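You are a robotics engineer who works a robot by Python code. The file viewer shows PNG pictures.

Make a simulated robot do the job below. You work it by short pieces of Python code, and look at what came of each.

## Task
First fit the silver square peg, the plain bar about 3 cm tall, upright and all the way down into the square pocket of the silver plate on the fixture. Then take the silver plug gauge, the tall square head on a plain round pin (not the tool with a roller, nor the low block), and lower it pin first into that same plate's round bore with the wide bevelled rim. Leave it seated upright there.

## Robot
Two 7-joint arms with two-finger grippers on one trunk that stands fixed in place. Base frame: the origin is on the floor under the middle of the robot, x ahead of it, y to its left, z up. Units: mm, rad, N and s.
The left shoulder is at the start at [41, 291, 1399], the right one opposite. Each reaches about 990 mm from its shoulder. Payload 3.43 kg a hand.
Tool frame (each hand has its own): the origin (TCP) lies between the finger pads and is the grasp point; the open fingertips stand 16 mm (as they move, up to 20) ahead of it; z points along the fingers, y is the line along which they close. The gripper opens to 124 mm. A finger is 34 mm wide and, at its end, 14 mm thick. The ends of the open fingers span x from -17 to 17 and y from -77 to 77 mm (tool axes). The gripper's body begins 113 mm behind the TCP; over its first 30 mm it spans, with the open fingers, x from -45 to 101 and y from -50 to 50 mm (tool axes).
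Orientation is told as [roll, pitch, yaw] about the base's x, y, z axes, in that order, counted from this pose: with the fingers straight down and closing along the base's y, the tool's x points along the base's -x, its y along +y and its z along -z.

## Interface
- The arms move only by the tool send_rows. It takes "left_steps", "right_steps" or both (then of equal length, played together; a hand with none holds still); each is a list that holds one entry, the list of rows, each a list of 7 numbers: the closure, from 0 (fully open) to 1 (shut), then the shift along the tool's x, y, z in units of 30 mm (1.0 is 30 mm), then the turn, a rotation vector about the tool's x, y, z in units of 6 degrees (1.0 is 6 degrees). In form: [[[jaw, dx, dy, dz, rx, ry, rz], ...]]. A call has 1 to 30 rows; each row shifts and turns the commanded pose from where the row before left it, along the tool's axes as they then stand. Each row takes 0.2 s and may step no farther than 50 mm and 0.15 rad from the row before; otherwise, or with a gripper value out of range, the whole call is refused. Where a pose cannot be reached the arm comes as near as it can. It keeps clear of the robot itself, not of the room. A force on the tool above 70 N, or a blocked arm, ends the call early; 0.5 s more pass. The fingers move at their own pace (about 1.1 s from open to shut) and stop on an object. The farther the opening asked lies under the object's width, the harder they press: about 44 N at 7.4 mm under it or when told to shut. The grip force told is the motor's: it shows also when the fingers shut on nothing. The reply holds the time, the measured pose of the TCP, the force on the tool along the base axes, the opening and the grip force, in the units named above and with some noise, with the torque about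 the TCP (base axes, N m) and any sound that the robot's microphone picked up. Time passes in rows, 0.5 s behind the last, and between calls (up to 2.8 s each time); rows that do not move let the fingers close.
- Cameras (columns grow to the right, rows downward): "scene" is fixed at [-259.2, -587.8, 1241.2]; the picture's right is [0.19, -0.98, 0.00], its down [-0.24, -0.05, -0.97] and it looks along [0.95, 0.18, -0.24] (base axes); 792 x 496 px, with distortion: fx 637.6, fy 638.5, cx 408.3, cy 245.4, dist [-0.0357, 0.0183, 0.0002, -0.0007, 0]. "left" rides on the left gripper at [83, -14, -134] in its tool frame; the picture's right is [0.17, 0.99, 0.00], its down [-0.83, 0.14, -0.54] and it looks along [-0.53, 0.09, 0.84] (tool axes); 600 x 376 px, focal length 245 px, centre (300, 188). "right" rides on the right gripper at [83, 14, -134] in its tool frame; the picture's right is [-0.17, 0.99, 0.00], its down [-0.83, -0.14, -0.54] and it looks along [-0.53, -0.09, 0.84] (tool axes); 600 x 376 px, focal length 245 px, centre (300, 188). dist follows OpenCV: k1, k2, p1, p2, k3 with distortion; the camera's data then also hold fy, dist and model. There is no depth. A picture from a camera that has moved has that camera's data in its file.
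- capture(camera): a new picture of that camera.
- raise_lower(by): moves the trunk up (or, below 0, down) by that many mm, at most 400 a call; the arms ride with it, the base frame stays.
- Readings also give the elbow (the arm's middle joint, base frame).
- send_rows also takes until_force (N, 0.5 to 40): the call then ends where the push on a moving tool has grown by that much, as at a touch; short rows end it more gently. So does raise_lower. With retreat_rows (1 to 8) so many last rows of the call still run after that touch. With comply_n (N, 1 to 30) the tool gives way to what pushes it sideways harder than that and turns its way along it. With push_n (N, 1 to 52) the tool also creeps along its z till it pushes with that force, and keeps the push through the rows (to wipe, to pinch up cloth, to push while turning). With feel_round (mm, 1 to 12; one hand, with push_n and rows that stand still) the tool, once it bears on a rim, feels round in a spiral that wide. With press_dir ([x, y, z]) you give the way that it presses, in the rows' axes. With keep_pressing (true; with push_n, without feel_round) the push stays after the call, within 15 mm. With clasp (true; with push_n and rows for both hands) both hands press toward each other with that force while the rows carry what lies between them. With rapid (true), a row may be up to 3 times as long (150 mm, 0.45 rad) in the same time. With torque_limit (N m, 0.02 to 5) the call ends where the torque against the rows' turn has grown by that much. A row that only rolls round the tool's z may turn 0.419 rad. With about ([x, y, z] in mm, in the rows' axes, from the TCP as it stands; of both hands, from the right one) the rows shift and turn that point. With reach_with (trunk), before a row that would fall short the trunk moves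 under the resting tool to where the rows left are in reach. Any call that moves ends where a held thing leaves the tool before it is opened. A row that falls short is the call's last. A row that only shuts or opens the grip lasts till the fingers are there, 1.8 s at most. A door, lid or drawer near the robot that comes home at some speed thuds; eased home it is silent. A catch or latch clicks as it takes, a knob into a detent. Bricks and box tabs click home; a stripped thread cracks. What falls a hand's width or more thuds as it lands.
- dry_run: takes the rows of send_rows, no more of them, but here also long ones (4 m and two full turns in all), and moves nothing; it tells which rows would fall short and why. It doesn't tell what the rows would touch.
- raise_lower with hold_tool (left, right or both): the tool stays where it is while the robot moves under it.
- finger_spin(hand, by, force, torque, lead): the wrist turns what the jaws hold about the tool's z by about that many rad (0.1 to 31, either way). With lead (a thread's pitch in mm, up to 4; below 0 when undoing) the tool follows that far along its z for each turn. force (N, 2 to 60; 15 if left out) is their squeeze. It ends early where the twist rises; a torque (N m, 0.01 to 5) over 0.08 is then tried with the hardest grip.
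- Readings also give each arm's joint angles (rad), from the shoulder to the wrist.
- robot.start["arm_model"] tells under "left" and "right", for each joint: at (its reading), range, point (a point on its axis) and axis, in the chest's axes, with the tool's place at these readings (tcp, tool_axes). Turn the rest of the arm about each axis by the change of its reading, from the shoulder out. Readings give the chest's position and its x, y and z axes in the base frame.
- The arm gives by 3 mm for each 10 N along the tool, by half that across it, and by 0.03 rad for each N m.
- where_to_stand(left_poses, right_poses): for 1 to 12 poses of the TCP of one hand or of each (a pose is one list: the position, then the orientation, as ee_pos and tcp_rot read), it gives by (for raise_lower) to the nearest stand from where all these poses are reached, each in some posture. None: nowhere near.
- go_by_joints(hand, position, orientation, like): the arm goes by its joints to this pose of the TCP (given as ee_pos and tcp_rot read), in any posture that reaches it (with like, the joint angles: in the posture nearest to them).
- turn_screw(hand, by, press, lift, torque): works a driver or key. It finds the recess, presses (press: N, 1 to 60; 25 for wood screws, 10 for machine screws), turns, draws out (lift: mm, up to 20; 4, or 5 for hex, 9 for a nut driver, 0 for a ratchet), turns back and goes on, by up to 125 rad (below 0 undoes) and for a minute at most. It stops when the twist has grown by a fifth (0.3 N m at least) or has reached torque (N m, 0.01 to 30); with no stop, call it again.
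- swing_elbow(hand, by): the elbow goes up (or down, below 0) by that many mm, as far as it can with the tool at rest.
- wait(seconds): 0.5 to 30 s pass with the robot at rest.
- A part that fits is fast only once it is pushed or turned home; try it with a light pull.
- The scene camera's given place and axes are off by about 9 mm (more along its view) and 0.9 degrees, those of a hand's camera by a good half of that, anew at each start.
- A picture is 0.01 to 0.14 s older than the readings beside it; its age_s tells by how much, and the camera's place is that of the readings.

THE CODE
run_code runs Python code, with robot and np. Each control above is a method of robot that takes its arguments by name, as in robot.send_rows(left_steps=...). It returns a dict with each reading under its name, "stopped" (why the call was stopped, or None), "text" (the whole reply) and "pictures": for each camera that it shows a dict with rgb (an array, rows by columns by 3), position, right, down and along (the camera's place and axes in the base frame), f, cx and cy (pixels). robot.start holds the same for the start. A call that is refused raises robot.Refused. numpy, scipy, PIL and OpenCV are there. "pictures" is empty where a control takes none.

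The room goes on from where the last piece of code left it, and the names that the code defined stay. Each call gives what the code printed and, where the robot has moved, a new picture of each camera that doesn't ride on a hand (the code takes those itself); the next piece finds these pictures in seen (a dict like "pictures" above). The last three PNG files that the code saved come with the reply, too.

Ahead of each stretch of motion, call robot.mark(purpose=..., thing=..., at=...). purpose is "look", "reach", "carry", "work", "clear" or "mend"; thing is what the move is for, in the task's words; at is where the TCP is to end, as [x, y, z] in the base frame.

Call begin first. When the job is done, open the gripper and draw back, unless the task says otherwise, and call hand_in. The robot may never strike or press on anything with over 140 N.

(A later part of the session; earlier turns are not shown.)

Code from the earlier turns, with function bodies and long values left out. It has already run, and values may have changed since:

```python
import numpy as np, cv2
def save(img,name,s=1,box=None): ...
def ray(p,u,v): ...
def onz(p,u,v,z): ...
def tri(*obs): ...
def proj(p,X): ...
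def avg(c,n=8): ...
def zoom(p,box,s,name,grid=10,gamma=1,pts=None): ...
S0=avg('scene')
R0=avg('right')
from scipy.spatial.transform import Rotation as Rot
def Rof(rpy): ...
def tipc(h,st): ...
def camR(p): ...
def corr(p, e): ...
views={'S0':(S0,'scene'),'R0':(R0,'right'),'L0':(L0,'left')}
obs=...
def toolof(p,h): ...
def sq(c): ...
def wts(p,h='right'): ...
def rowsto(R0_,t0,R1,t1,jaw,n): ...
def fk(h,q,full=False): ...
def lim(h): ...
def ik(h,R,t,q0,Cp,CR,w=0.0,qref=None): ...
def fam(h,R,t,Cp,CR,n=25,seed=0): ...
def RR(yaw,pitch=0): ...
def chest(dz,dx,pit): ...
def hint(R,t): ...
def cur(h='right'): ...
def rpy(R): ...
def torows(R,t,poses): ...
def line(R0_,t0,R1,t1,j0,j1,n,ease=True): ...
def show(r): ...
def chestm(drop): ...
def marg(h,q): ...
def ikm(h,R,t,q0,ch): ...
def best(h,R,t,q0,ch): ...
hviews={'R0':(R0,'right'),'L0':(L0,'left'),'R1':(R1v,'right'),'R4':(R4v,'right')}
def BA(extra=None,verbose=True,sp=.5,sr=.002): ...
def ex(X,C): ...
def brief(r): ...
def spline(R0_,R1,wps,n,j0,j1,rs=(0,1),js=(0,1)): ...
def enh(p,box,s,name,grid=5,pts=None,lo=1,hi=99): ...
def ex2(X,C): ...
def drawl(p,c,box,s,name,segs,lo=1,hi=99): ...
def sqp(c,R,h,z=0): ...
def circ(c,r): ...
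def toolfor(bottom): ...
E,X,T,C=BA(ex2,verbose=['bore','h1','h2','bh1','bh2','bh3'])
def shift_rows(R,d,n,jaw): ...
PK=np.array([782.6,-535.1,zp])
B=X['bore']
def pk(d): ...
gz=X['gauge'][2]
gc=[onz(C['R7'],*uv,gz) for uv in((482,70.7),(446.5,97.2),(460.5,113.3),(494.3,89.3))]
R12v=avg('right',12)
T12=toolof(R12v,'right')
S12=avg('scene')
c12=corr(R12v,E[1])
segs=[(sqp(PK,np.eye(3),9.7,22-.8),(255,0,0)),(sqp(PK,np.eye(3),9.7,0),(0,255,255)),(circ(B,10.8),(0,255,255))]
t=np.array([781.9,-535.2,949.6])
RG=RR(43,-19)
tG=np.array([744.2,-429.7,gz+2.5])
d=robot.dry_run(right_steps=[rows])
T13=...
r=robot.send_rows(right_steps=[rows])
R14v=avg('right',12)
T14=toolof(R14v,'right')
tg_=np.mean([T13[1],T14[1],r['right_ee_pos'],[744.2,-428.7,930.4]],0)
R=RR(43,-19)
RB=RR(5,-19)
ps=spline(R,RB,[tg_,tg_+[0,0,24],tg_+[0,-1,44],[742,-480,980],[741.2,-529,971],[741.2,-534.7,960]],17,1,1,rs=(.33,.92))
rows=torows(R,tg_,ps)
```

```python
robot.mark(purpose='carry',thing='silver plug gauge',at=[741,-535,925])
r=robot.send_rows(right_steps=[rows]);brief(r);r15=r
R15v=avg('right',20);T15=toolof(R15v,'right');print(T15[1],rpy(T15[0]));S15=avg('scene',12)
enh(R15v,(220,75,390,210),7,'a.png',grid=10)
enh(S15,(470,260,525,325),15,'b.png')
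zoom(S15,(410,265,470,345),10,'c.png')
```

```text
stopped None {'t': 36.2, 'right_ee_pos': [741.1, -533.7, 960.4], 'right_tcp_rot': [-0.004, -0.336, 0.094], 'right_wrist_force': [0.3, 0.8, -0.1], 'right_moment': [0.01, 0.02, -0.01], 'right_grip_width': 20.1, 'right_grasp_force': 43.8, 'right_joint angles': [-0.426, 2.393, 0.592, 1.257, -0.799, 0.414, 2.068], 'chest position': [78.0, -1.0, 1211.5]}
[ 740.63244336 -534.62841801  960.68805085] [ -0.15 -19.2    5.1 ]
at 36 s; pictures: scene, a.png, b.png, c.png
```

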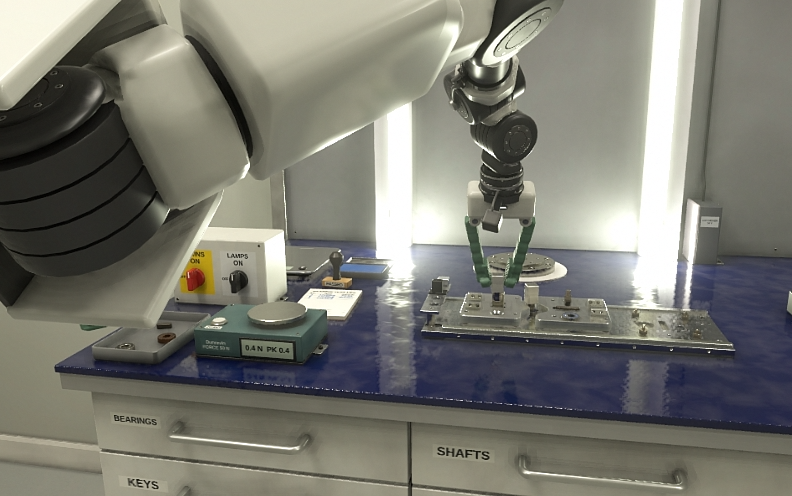

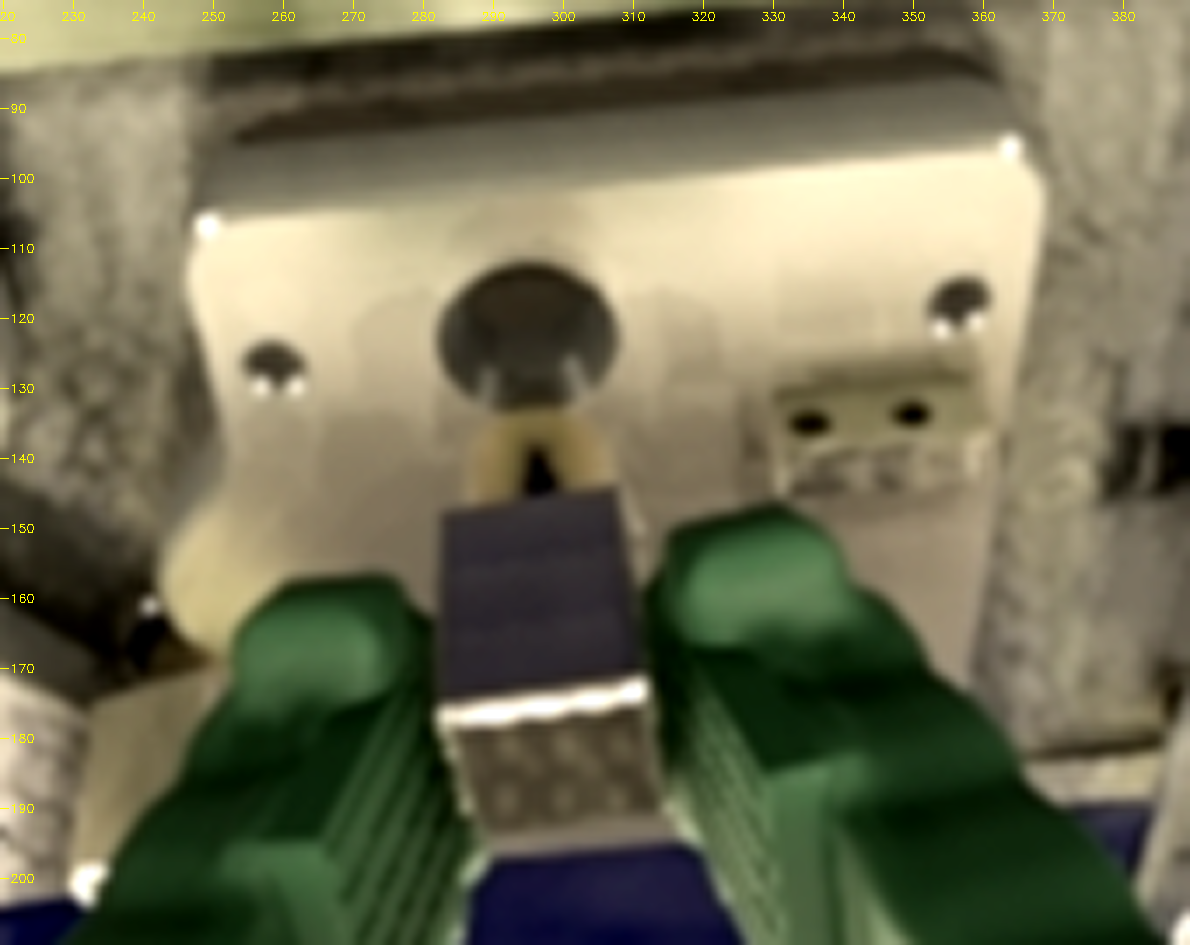

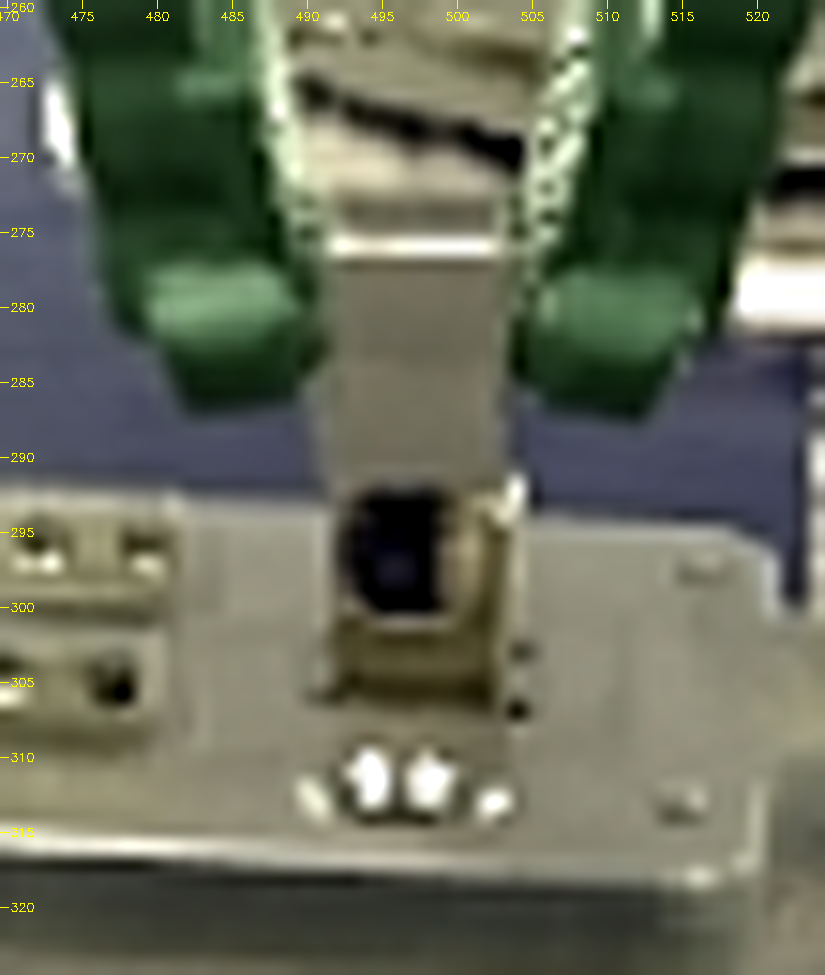

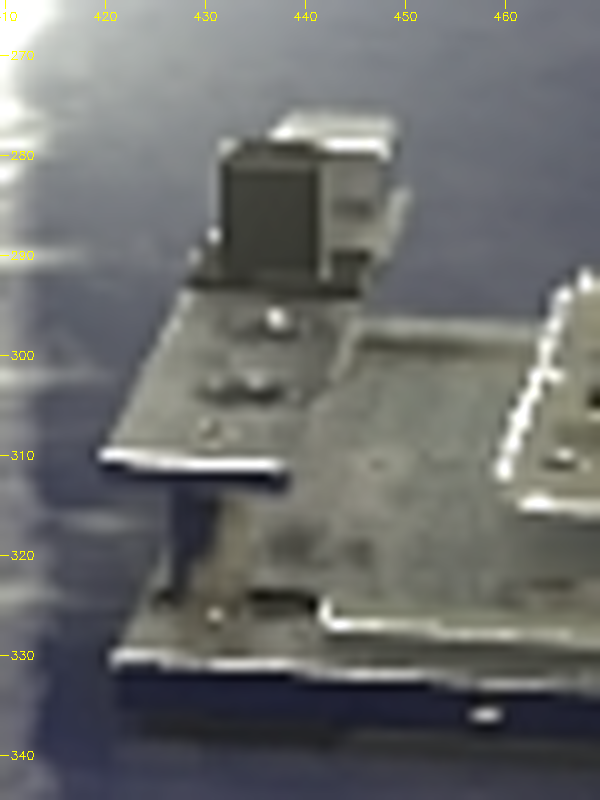

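```python
views['R14']=(R14v,'right');hviews['R14']=(R14v,'right');views['R15']=(R15v,'right');hviews['R15']=(R15v,'right')
obs['h1']['R15']=(258.7,127);obs['h2']['R15']=(356.6,118.2);obs['bore']['R15']=(295,123.3);obs['bh1']['R15']=(335.2,135);obs['bh2']['R15']=(349.8,133.7)
obs['h2']['R14']=(228.7,111.7);obs['rs']['R14']=(319,134);obs['h1']['R14']=(67.7,35);obs['bore']['R14']=(138.6,66.3)
obs['gauge']['R14']=(299.3,183.7)
E,X,T,C=BA(ex2,verbose=['bore','h1','h2','gauge','rs'])
B=X['bore'];zp=B[2]
R14_,t14=T['R14'];R15_,t15=T['R15']
gc=[onz(C['R14'],*uv,X['gauge'][2]-.4) for uv in((282.7,176.9),(311.7,173),(314.7,190.8),(288.3,194))];print(sq(gc))
Gt=np.mean(gc,0)+[0,0,.4]
GR=R14_.T@Rot.from_euler('z',43,degrees=True).as_matrix();Gt=R14_.T@(Gt-t14);print(Gt)
gR=R15_@GR;gt=R15_@Gt+t15
print('top',gt,'tip',gt-gR[:,2]*43,Rot.from_matrix(gR).as_euler('xyz',degrees=True),'bore',B)
def circ2(c,R,r,z): return [c+R@np.array([r*np.cos(a),r*np.sin(a),z]) for a in np.linspace(0,2*np.pi,40)]
segs=[(sqp(gt,gR,10,-.8),(255,0,0)),(sqp(gt,gR,10,-26.7),(255,0,0)),(circ2(gt,gR,7.5,-43),(0,255,0)),(circ(B,10.8),(0,255,255))]
drawl(R15v,C['R15'],(265,100,330,200),10,'a.png',segs)
drawl(S15,C['S0'],(480,268,515,320),20,'b.png',segs)
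```

```text
cost 42.34102646784794 187
[[-5.3649 -5.124  -2.8415  0.0095 -0.      0.0056]
 [-0.4919  0.9601 -2.0042  0.004   0.0017  0.004 ]
 [-0.8514  0.6366 -6.8748  0.0016  0.009   0.0021]]
[[1.5092 1.6778 0.8724 0.0016 0.0016 0.0009]
 [0.2643 0.8352 0.7049 0.0018 0.0017 0.0013]
 [0.3444 0.8936 0.8098 0.0027 0.0023 0.0023]]
hinge [  12.14503263   38.21546969 -105.06314372]
{'R0': [-0.451, -0.145, 0.398, -0.0, -0.0, 0.0], 'L0': [0.132, -0.159, -0.347, 0.001, 0.001, 0.0], 'R1': [0.129, 0.125, -0.007, 0.0, -0.001, -0.0], 'R4': [0.565, 0.151, 0.067, 0.0, -0.0, 0.0], 'R7': [0.22, -0.593, 0.155, 0.001, 0.0, -0.001], 'R5': [-0.274, -0.051, -0.164, 0.0, 0.0, -0.0], 'R8': [-0.122, 0.334, -0.006, -0.0, 0.0, 0.0], 'R14': [-0.15, 0.231, 0.017, -0.001, -0.0, 0.0], 'R15': [-0.012, 0.0, -0.152, 0.0, 0.0, -0.0]}
bore [ 741.7 -535.1  892.7] [0.8 0.4 1.2] {'S0': [-0.1, 0.2], 'R0': [0.0, -0.6], 'R7': [-0.3, -0.2], 'R8': [-0.0, -0.1], 'R15': [-0.1, -0.4], 'R14': [-0.2, 0.8]}
gauge [ 744.7 -430.   928.3] [0.8 0.5 1.1] {'S0': [0.2, -0.2], 'R0': [-0.3, -0.8], 'L0': [-0.0, 0.2], 'R7': [-0.1, 0.5], 'R14': [0.6, -0.3]}
h1 [ 742.5 -565.3  892.7] [0.8 0.4 1.2] {'R7': [-0.1, 0.1], 'S0': [-0.1, 0.1], 'R0': [0.2, 0.3], 'R8': [0.0, 0.3], 'R15': [0.3, 0.0], 'R14': [0.0, -0.4]}
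h2 [ 742.6 -484.1  892.8] [0.8 0.4 1.2] {'R7': [-0.3, -0.0], 'S0': [-0.4, -0.4], 'R0': [0.1, 0.6], 'L0': [0.4, -0.0], 'R8': [0.0, -0.2], 'R15': [-0.2, 0.0], 'R14': [-0.0, 0.0]}
rs [ 721.4 -428.7  901.5] [0.7 0.5 1.2] {'R7': [0.2, 0.1], 'S0': [-0.0, 0.0], 'L0': [-0.0, -0.1], 'R0': [-0.1, -0.5], 'R14': [-0.2, 0.0]}
(array([ 745.8, -429.6]), array([18.6, 18.5, 18.4, 18.3]), array([41.9, 42.6, 41.2, 43.1]))
[-0.41221811 -0.43393856  1.69167484]
top [ 741.60041417 -534.98098204  959.07470577] tip [ 741.75293178 -534.98400606  916.07497636] [-0.02182255 -0.20208914  5.0273295 ] bore [ 741.74636159 -535.12029694  892.74245115]
at 36 s; pictures: a.png, b.png
```

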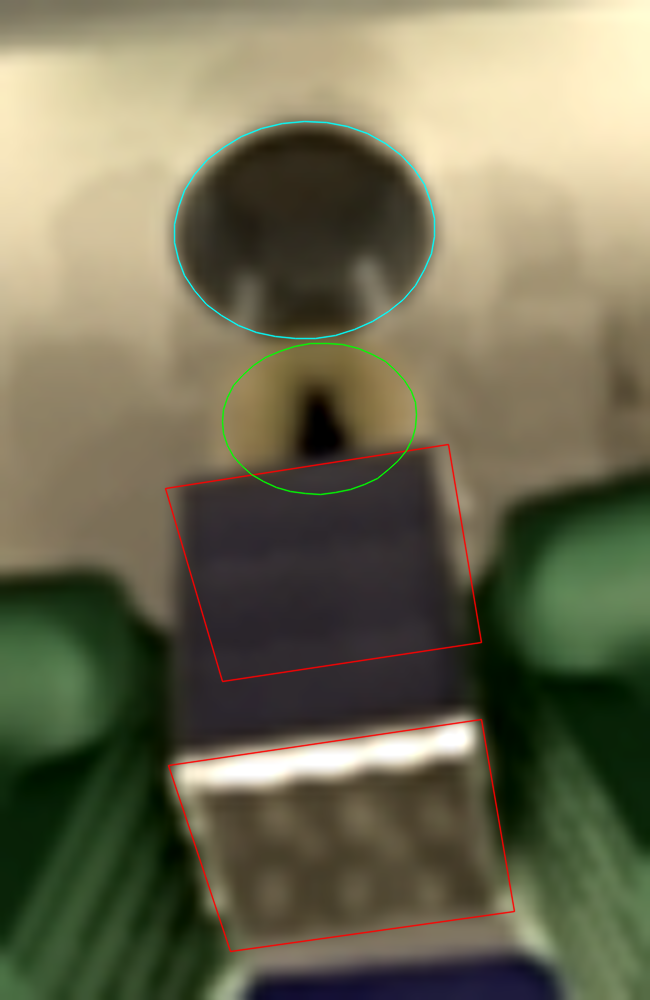

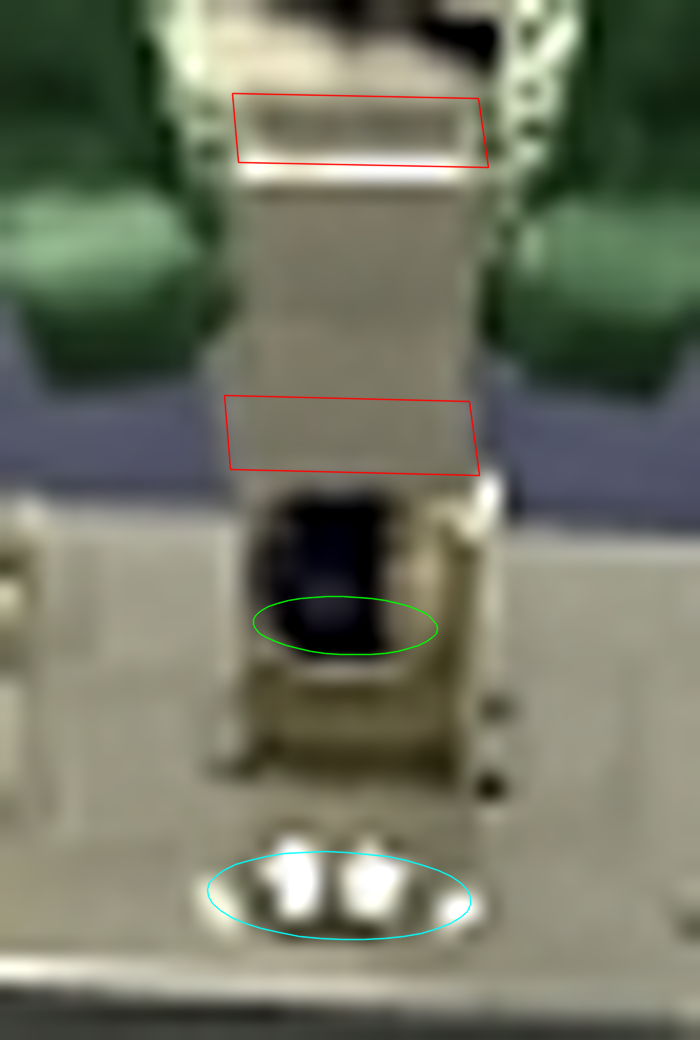

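```python
rows=shift_rows(R15_,[.5,-.1,-18],4,1)+shift_rows(R15_,[0,0,-24],8,1)
print(robot.dry_run(right_steps=[rows])['text'])
robot.mark(purpose='carry',thing='silver plug gauge',at=[741,-535,925])
r=robot.send_rows(right_steps=[rows],until_force=10);brief(r)
R16v=avg('right',12);T16=toolof(R16v,'right');print(T16[1],rpy(T16[0]));S16=avg('scene',12)
enh(R16v,(220,95,400,215),7,'a.png',grid=10)
enh(S16,(470,275,525,330),16,'b.png')
```

```text
every row is in reach
stopped None {'t': 39.0, 'right_ee_pos': [741.8, -533.9, 922.5], 'right_tcp_rot': [-0.007, -0.335, 0.093], 'right_wrist_force': [1.0, 0.1, 4.6], 'right_moment': [-0.04, -0.01, -0.01], 'right_grip_width': 20.1, 'right_grasp_force': 44.2, 'right_joint angles': [-0.497, 2.384, 0.6, 1.257, -0.744, 0.368, 2.08], 'chest position': [76.0, 0.7, 1211.7]}
[ 741.19807231 -535.52193589  922.34721529] [ -0.36 -19.39   5.27]
at 39 s; pictures: scene, a.png, b.png
```

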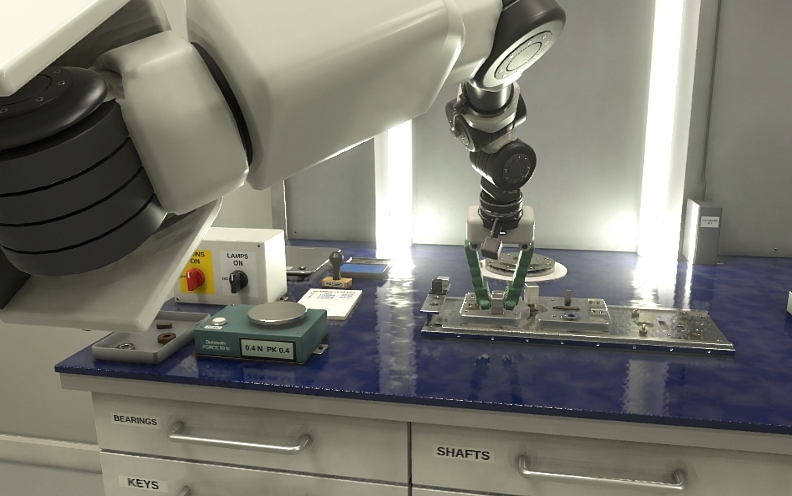

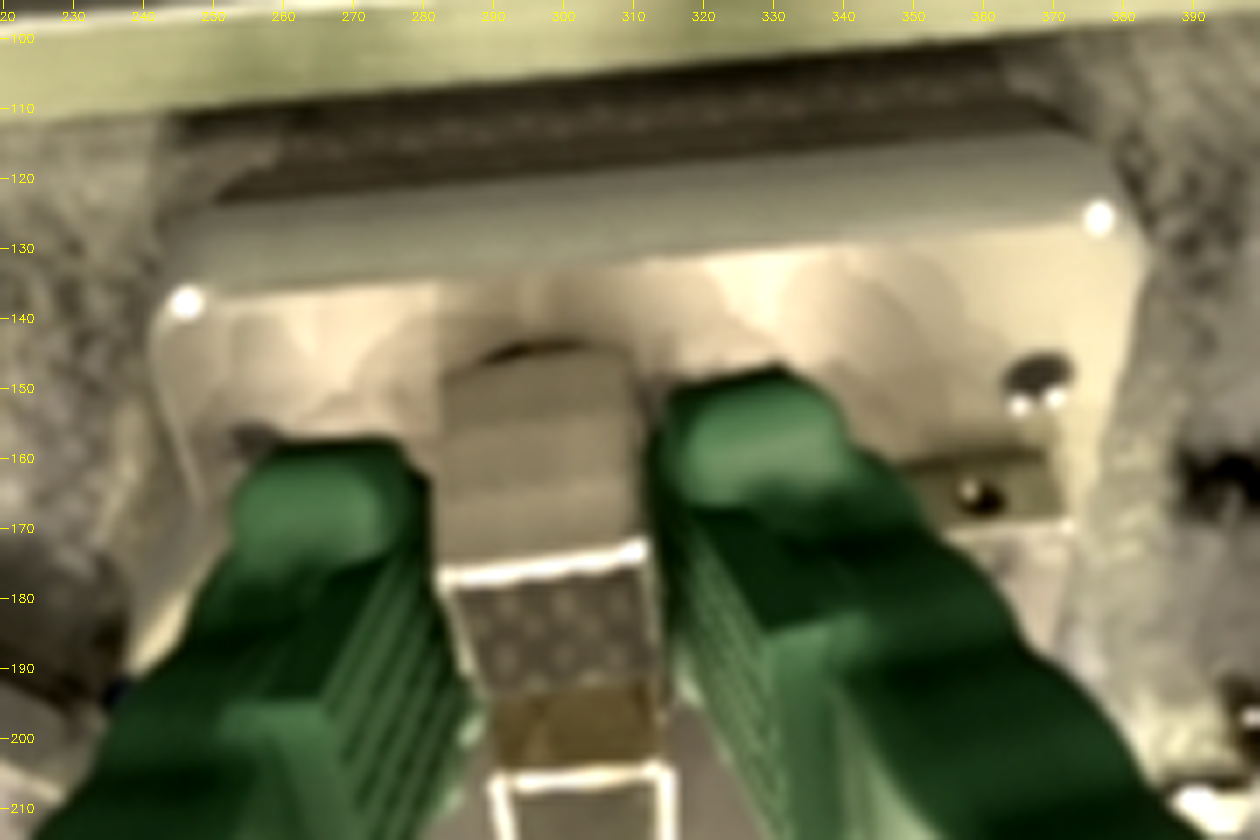

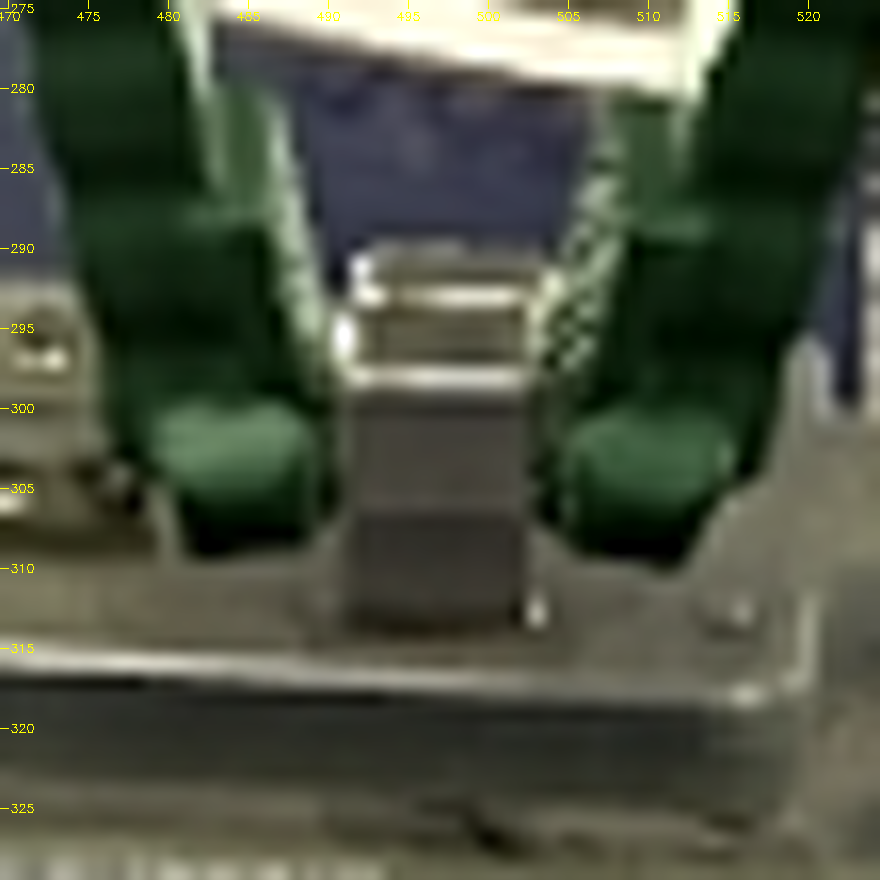

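```python
R=T16[0];t=np.array([741.5,-534.8,922.4])
ps=spline(R,R,[t,t+[-1,0,20],t+[-3,0,42],t+[-30,0,80],t+[-70,0,105]],11,.775,0,js=(.45,1))
rows=[[.775,0,0,0,0,0,0]]+torows(R,t,ps)+[[0,0,0,0,0,0,0]]
print(np.array([np.r_[p[1],124*(1-p[2])] for p in ps]).round(0))
d=robot.dry_run(right_steps=[rows]);print(d['text'])
if 'every row' in d['text']:
    robot.mark(purpose='clear',thing='silver plug gauge',at=(t+[-70,0,105]).round().tolist())
    r=robot.send_rows(right_steps=[rows]);brief(r)
    R17v=avg('right',20);T17=toolof(R17v,'right');print(T17[1],rpy(T17[0]));S17=avg('scene',12)
    Gz=Rot.from_euler('z',5.2,degrees=True).as_matrix();Bc=np.array([742.2,-535.1,zp]);PK=np.array([783,-535.1,zp])
    segs=[(sqp(Bc,Gz,10,27),(255,0,0)),(sqp(Bc,Gz,10,0),(255,0,0)),(sqp(PK,np.eye(3),9.7,21.2),(0,255,255)),(sqp(PK,np.eye(3),9.7,0),(0,255,255))]
    c17=corr(R17v,E[1]);u,v=proj(c17,Bc).astype(int)
    drawl(R17v,c17,(u-45,v-25,u+55,v+65),10,'a.png',segs)
    enh(S17,(410,265,610,345),7,'b.png',grid=10)
    drawl(S17,C['S0'],(478,283,518,323),22,'c.png',segs)
```

```text
[[ 741. -535.  929.   28.]
 [ 741. -535.  938.   28.]
 [ 740. -535.  949.   28.]
 [ 739. -535.  961.   28.]
 [ 735. -535.  974.   28.]
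 [ 725. -535.  989.   46.]
 [ 713. -535. 1001.   65.]
 [ 702. -535. 1010.   83.]
 [ 691. -535. 1018.   99.]
 [ 680. -535. 1024.  113.]
 [ 672. -535. 1027.  124.]]
every row is in reach
stopped None {'t': 42.4, 'right_ee_pos': [671.8, -533.5, 1024.6], 'right_tcp_rot': [-0.003, -0.34, 0.089], 'right_wrist_force': [-1.0, 0.5, 0.1], 'right_moment': [0.02, -0.02, 0.0], 'right_grip_width': 123.8, 'right_grasp_force': 0.1, 'right_joint angles': [-0.154, 2.258, 0.559, 1.532, -0.951, 0.353, 2.082], 'chest position': [76.0, 0.3, 1211.6]}
[ 670.82092657 -531.75797003 1023.14503181] [ -0.1  -19.37   5.05]
at 42 s; pictures: scene, a.png, b.png, c.png
```

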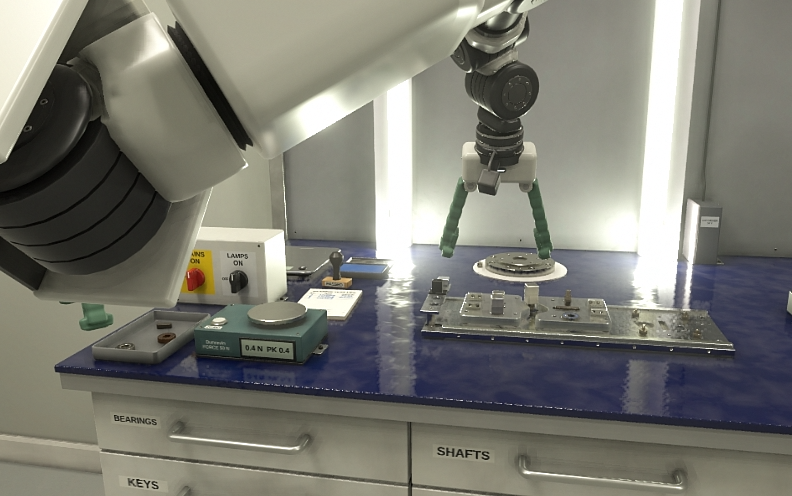

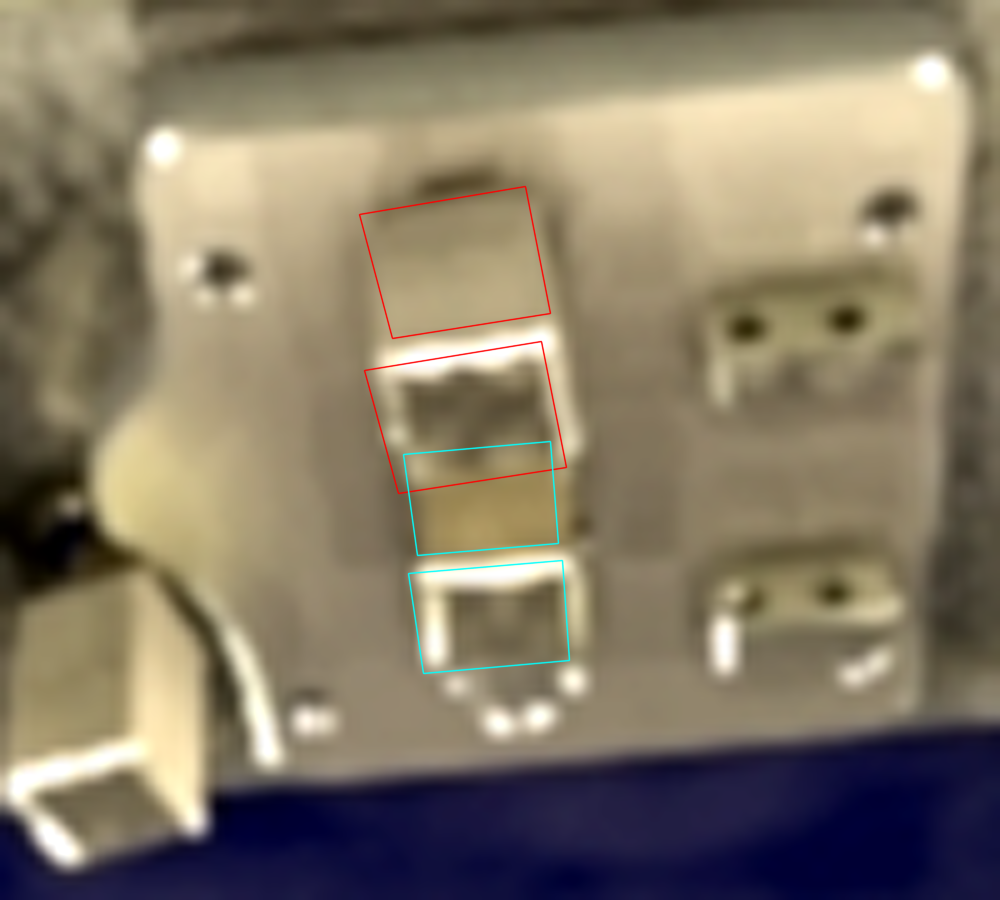

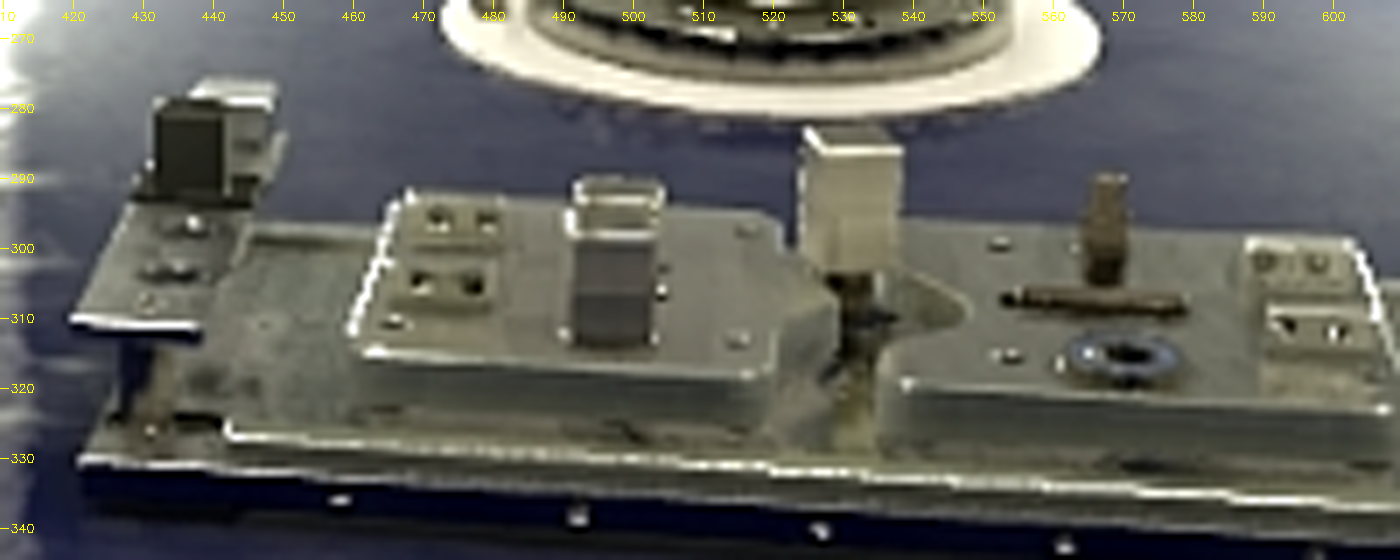

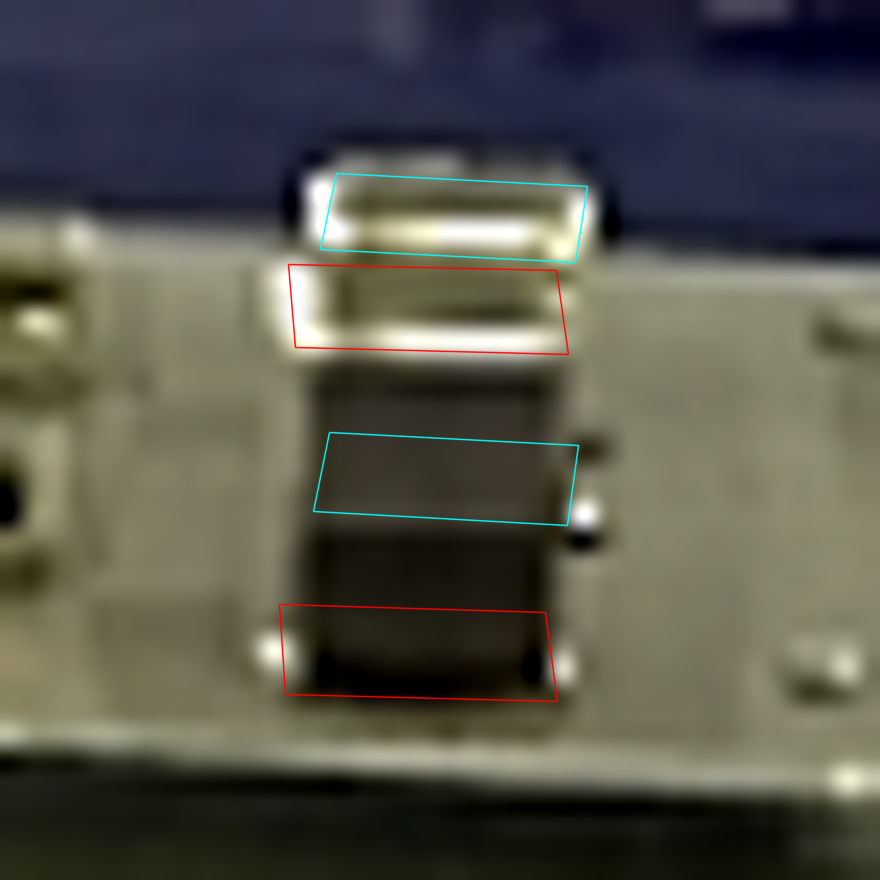

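```python
def prof(p,u,v0,v1): 
    a=p['rgb'][v0:v1,u-3:u+4].astype(float).mean((1,2));print(u,list(zip(range(v0,v1),a.round().astype(int).tolist())))
def depth(c,top,bot):
    P_=onz(c,*top,zp);o,d=ray(c,*bot);Q=o+d*(P_[0]-o[0])/d[0];return P_.round(1),round(zp-Q[2],1)
prof(R15v,310,78,106);prof(R16v,310,105,138)
print(depth(C['R15'],(310,100.5),(310,89)));print(depth(corr(R16v,E[1]),(310,131.5),(310,118)))
enh(R16v,(235,95,395,145),8,'a.png',grid=10,lo=0,hi=80)
enh(R14v,(60,0,280,130),6,'b.png',grid=10)
c0=C['R0'];PK=np.array([783,-535.1,zp])
drawl(R0,c0,(310,220,340,260),24,'c.png',[(pk(0),(0,255,255)),(pk(9),(255,0,0))])
```

```text
310 [(78, 47), (79, 45), (80, 47), (81, 54), (82, 64), (83, 73), (84, 78), (85, 73), (86, 64), (87, 62), (88, 62), (89, 65), (90, 74), (91, 85), (92, 91), (93, 94), (94, 97), (95, 102), (96, 106), (97, 109), (98, 114), (99, 119), (100, 130), (101, 148), (102, 158), (103, 160), (104, 162), (105, 164)]
310 [(105, 65), (106, 51), (107, 52), (108, 56), (109, 60), (110, 67), (111, 72), (112, 74), (113, 71), (114, 66), (115, 65), (116, 66), (117, 63), (118, 69), (119, 84), (120, 93), (121, 96), (122, 99), (123, 105), (124, 109), (125, 112), (126, 115), (127, 118), (128, 120), (129, 122), (130, 121), (131, 123), (132, 133), (133, 141), (134, 140), (135, 138), (136, 136), (137, 134)]
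(array([ 722.4, -521.9,  892.7]), np.float64(16.4))
(array([ 721.9, -526. ,  892.7]), np.float64(14.7))
at 42 s; pictures: a.png, b.png, c.png
```

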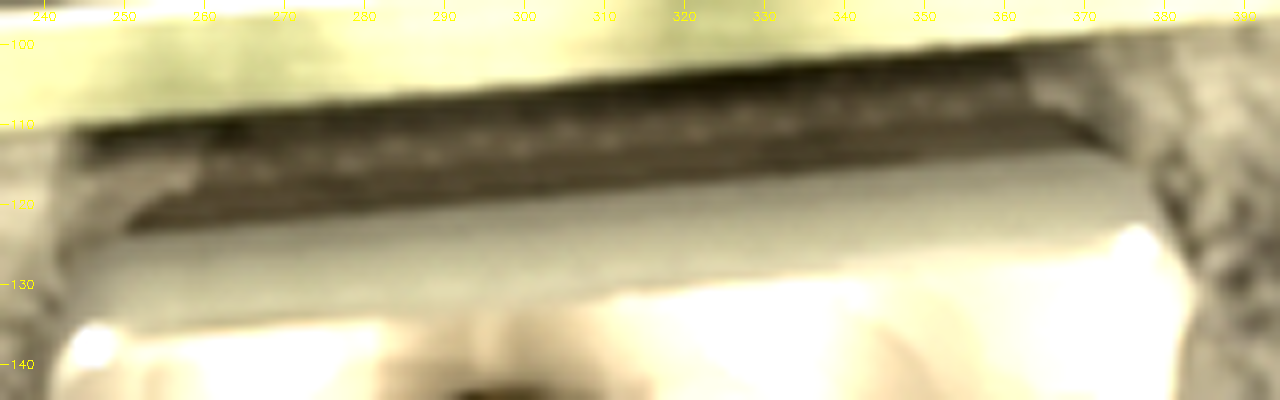

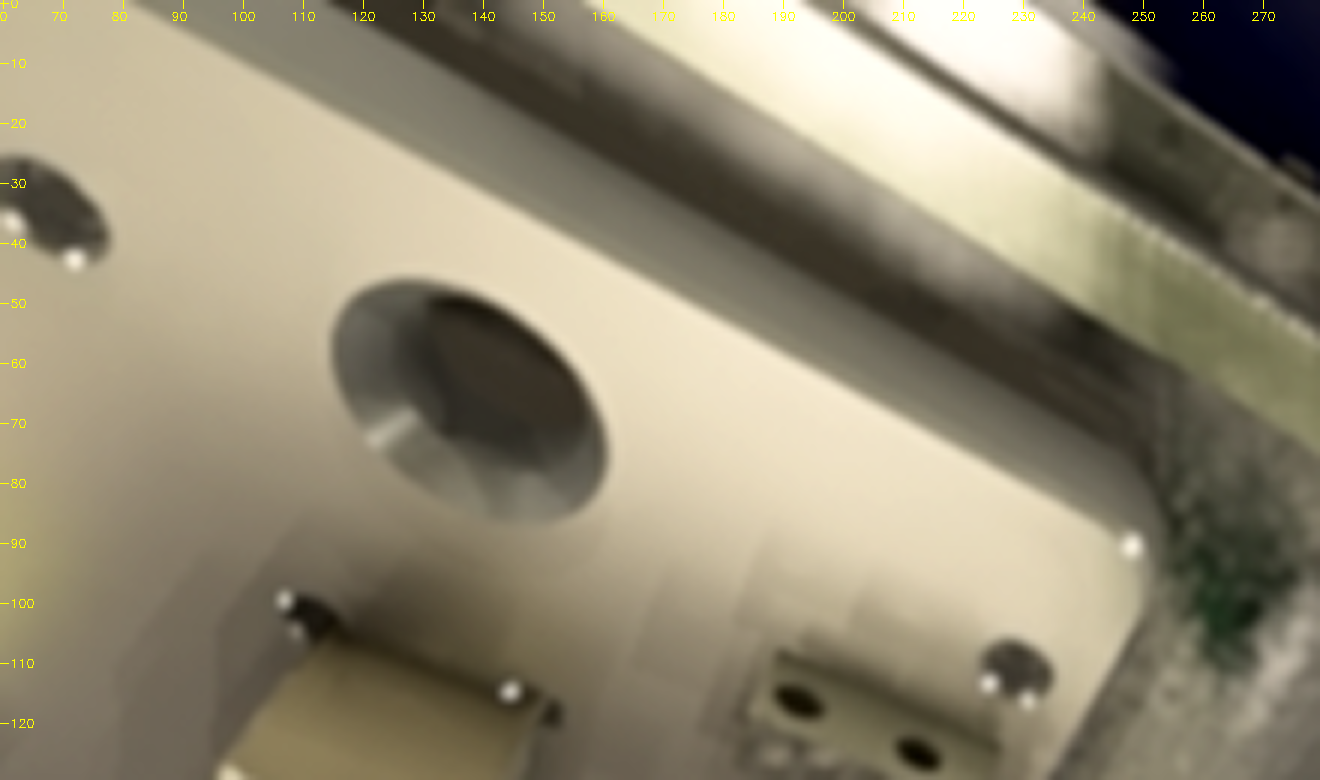

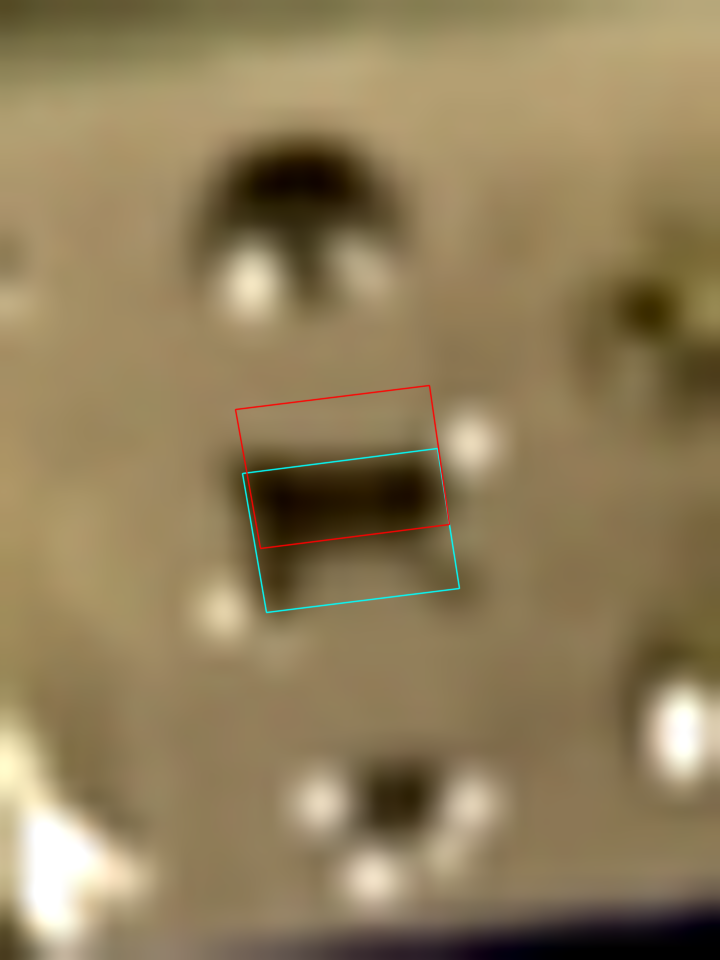

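```python
d=np.abs(S17['rgb'].astype(int)-S0['rgb'].astype(int)).max(2)
a=np.vstack([S0['rgb'][215:440],S17['rgb'][215:440],np.repeat(np.clip(d*3,0,255)[215:440,:,None],3,2).astype(np.uint8)])
save(a,'a.png',1.8)
save(R17v['rgb'],'r.png',2)
```

```text
at 42 s; pictures: a.png, r.png
```

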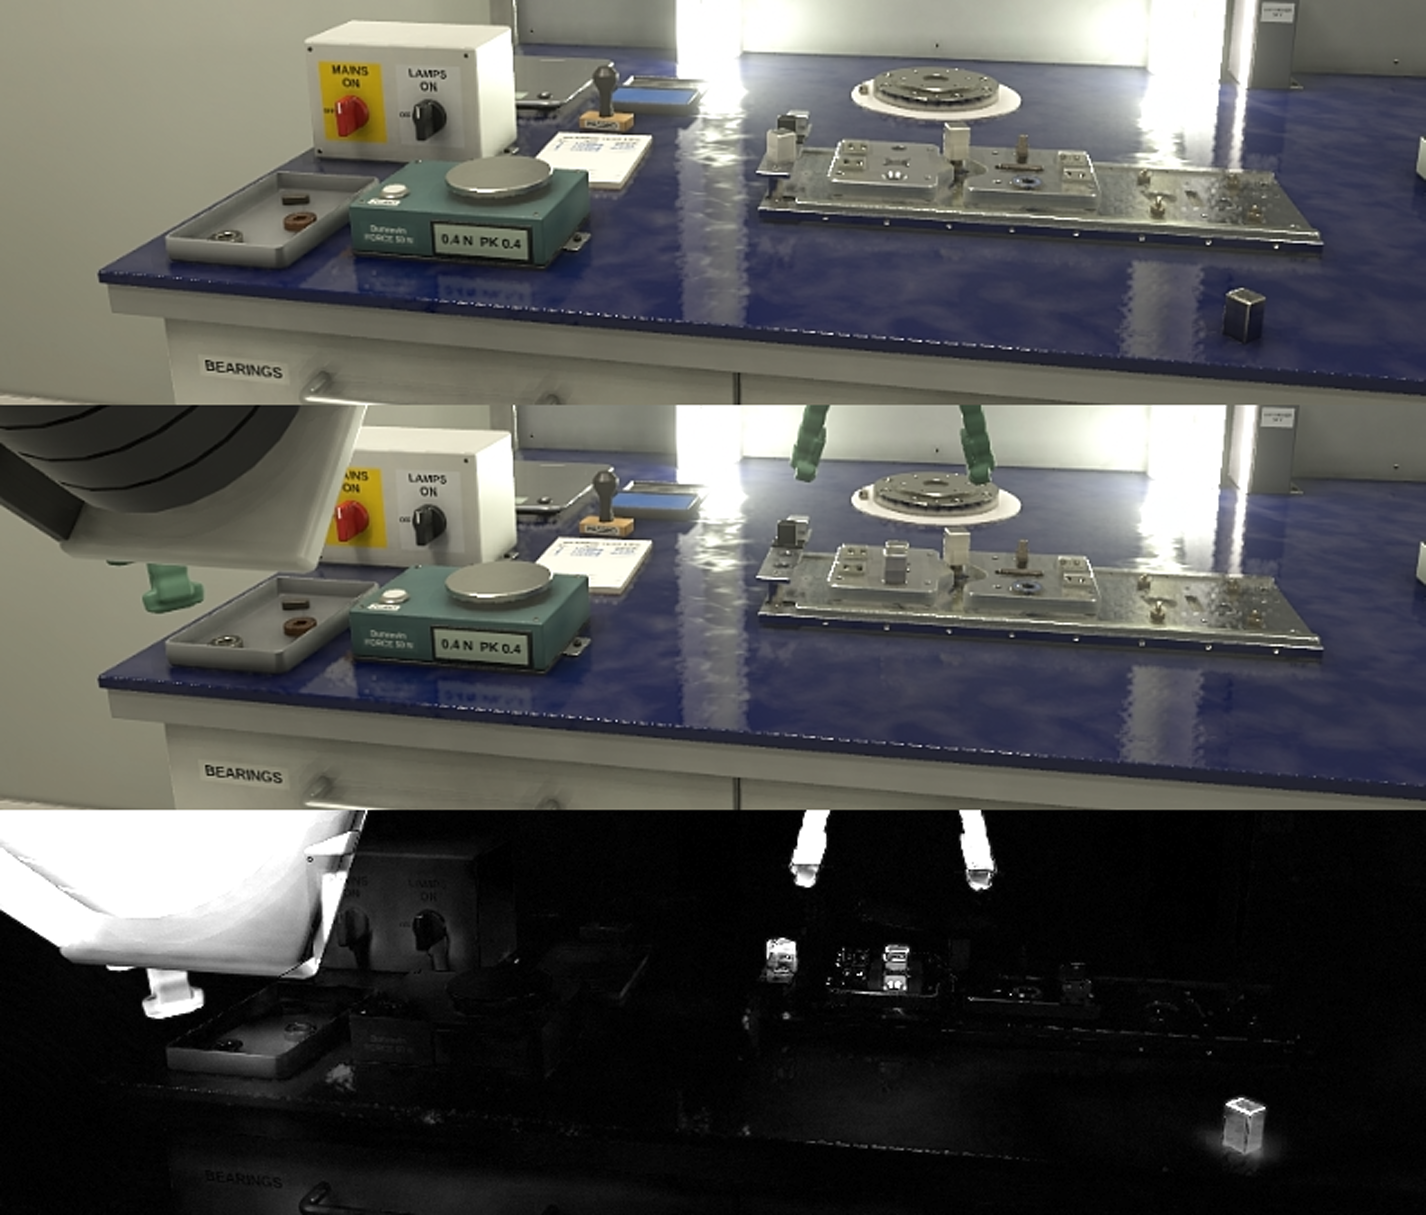

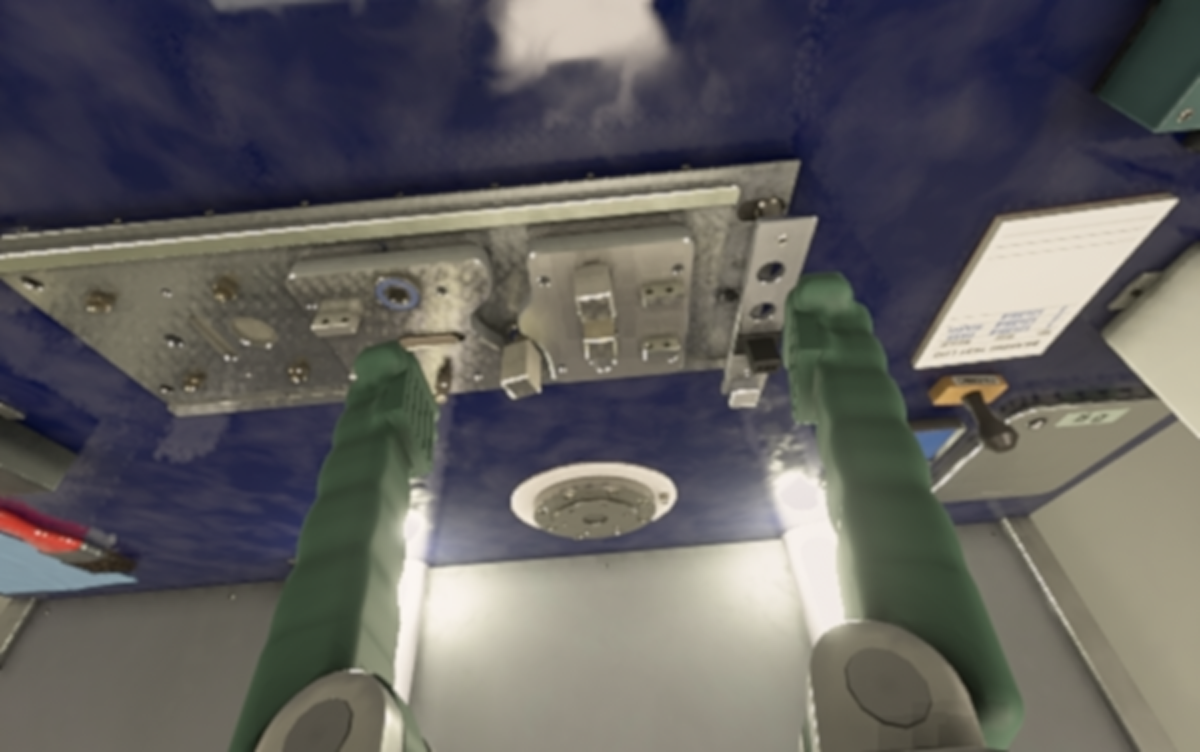

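Request:
hand_in()

```text
Handed in.
```

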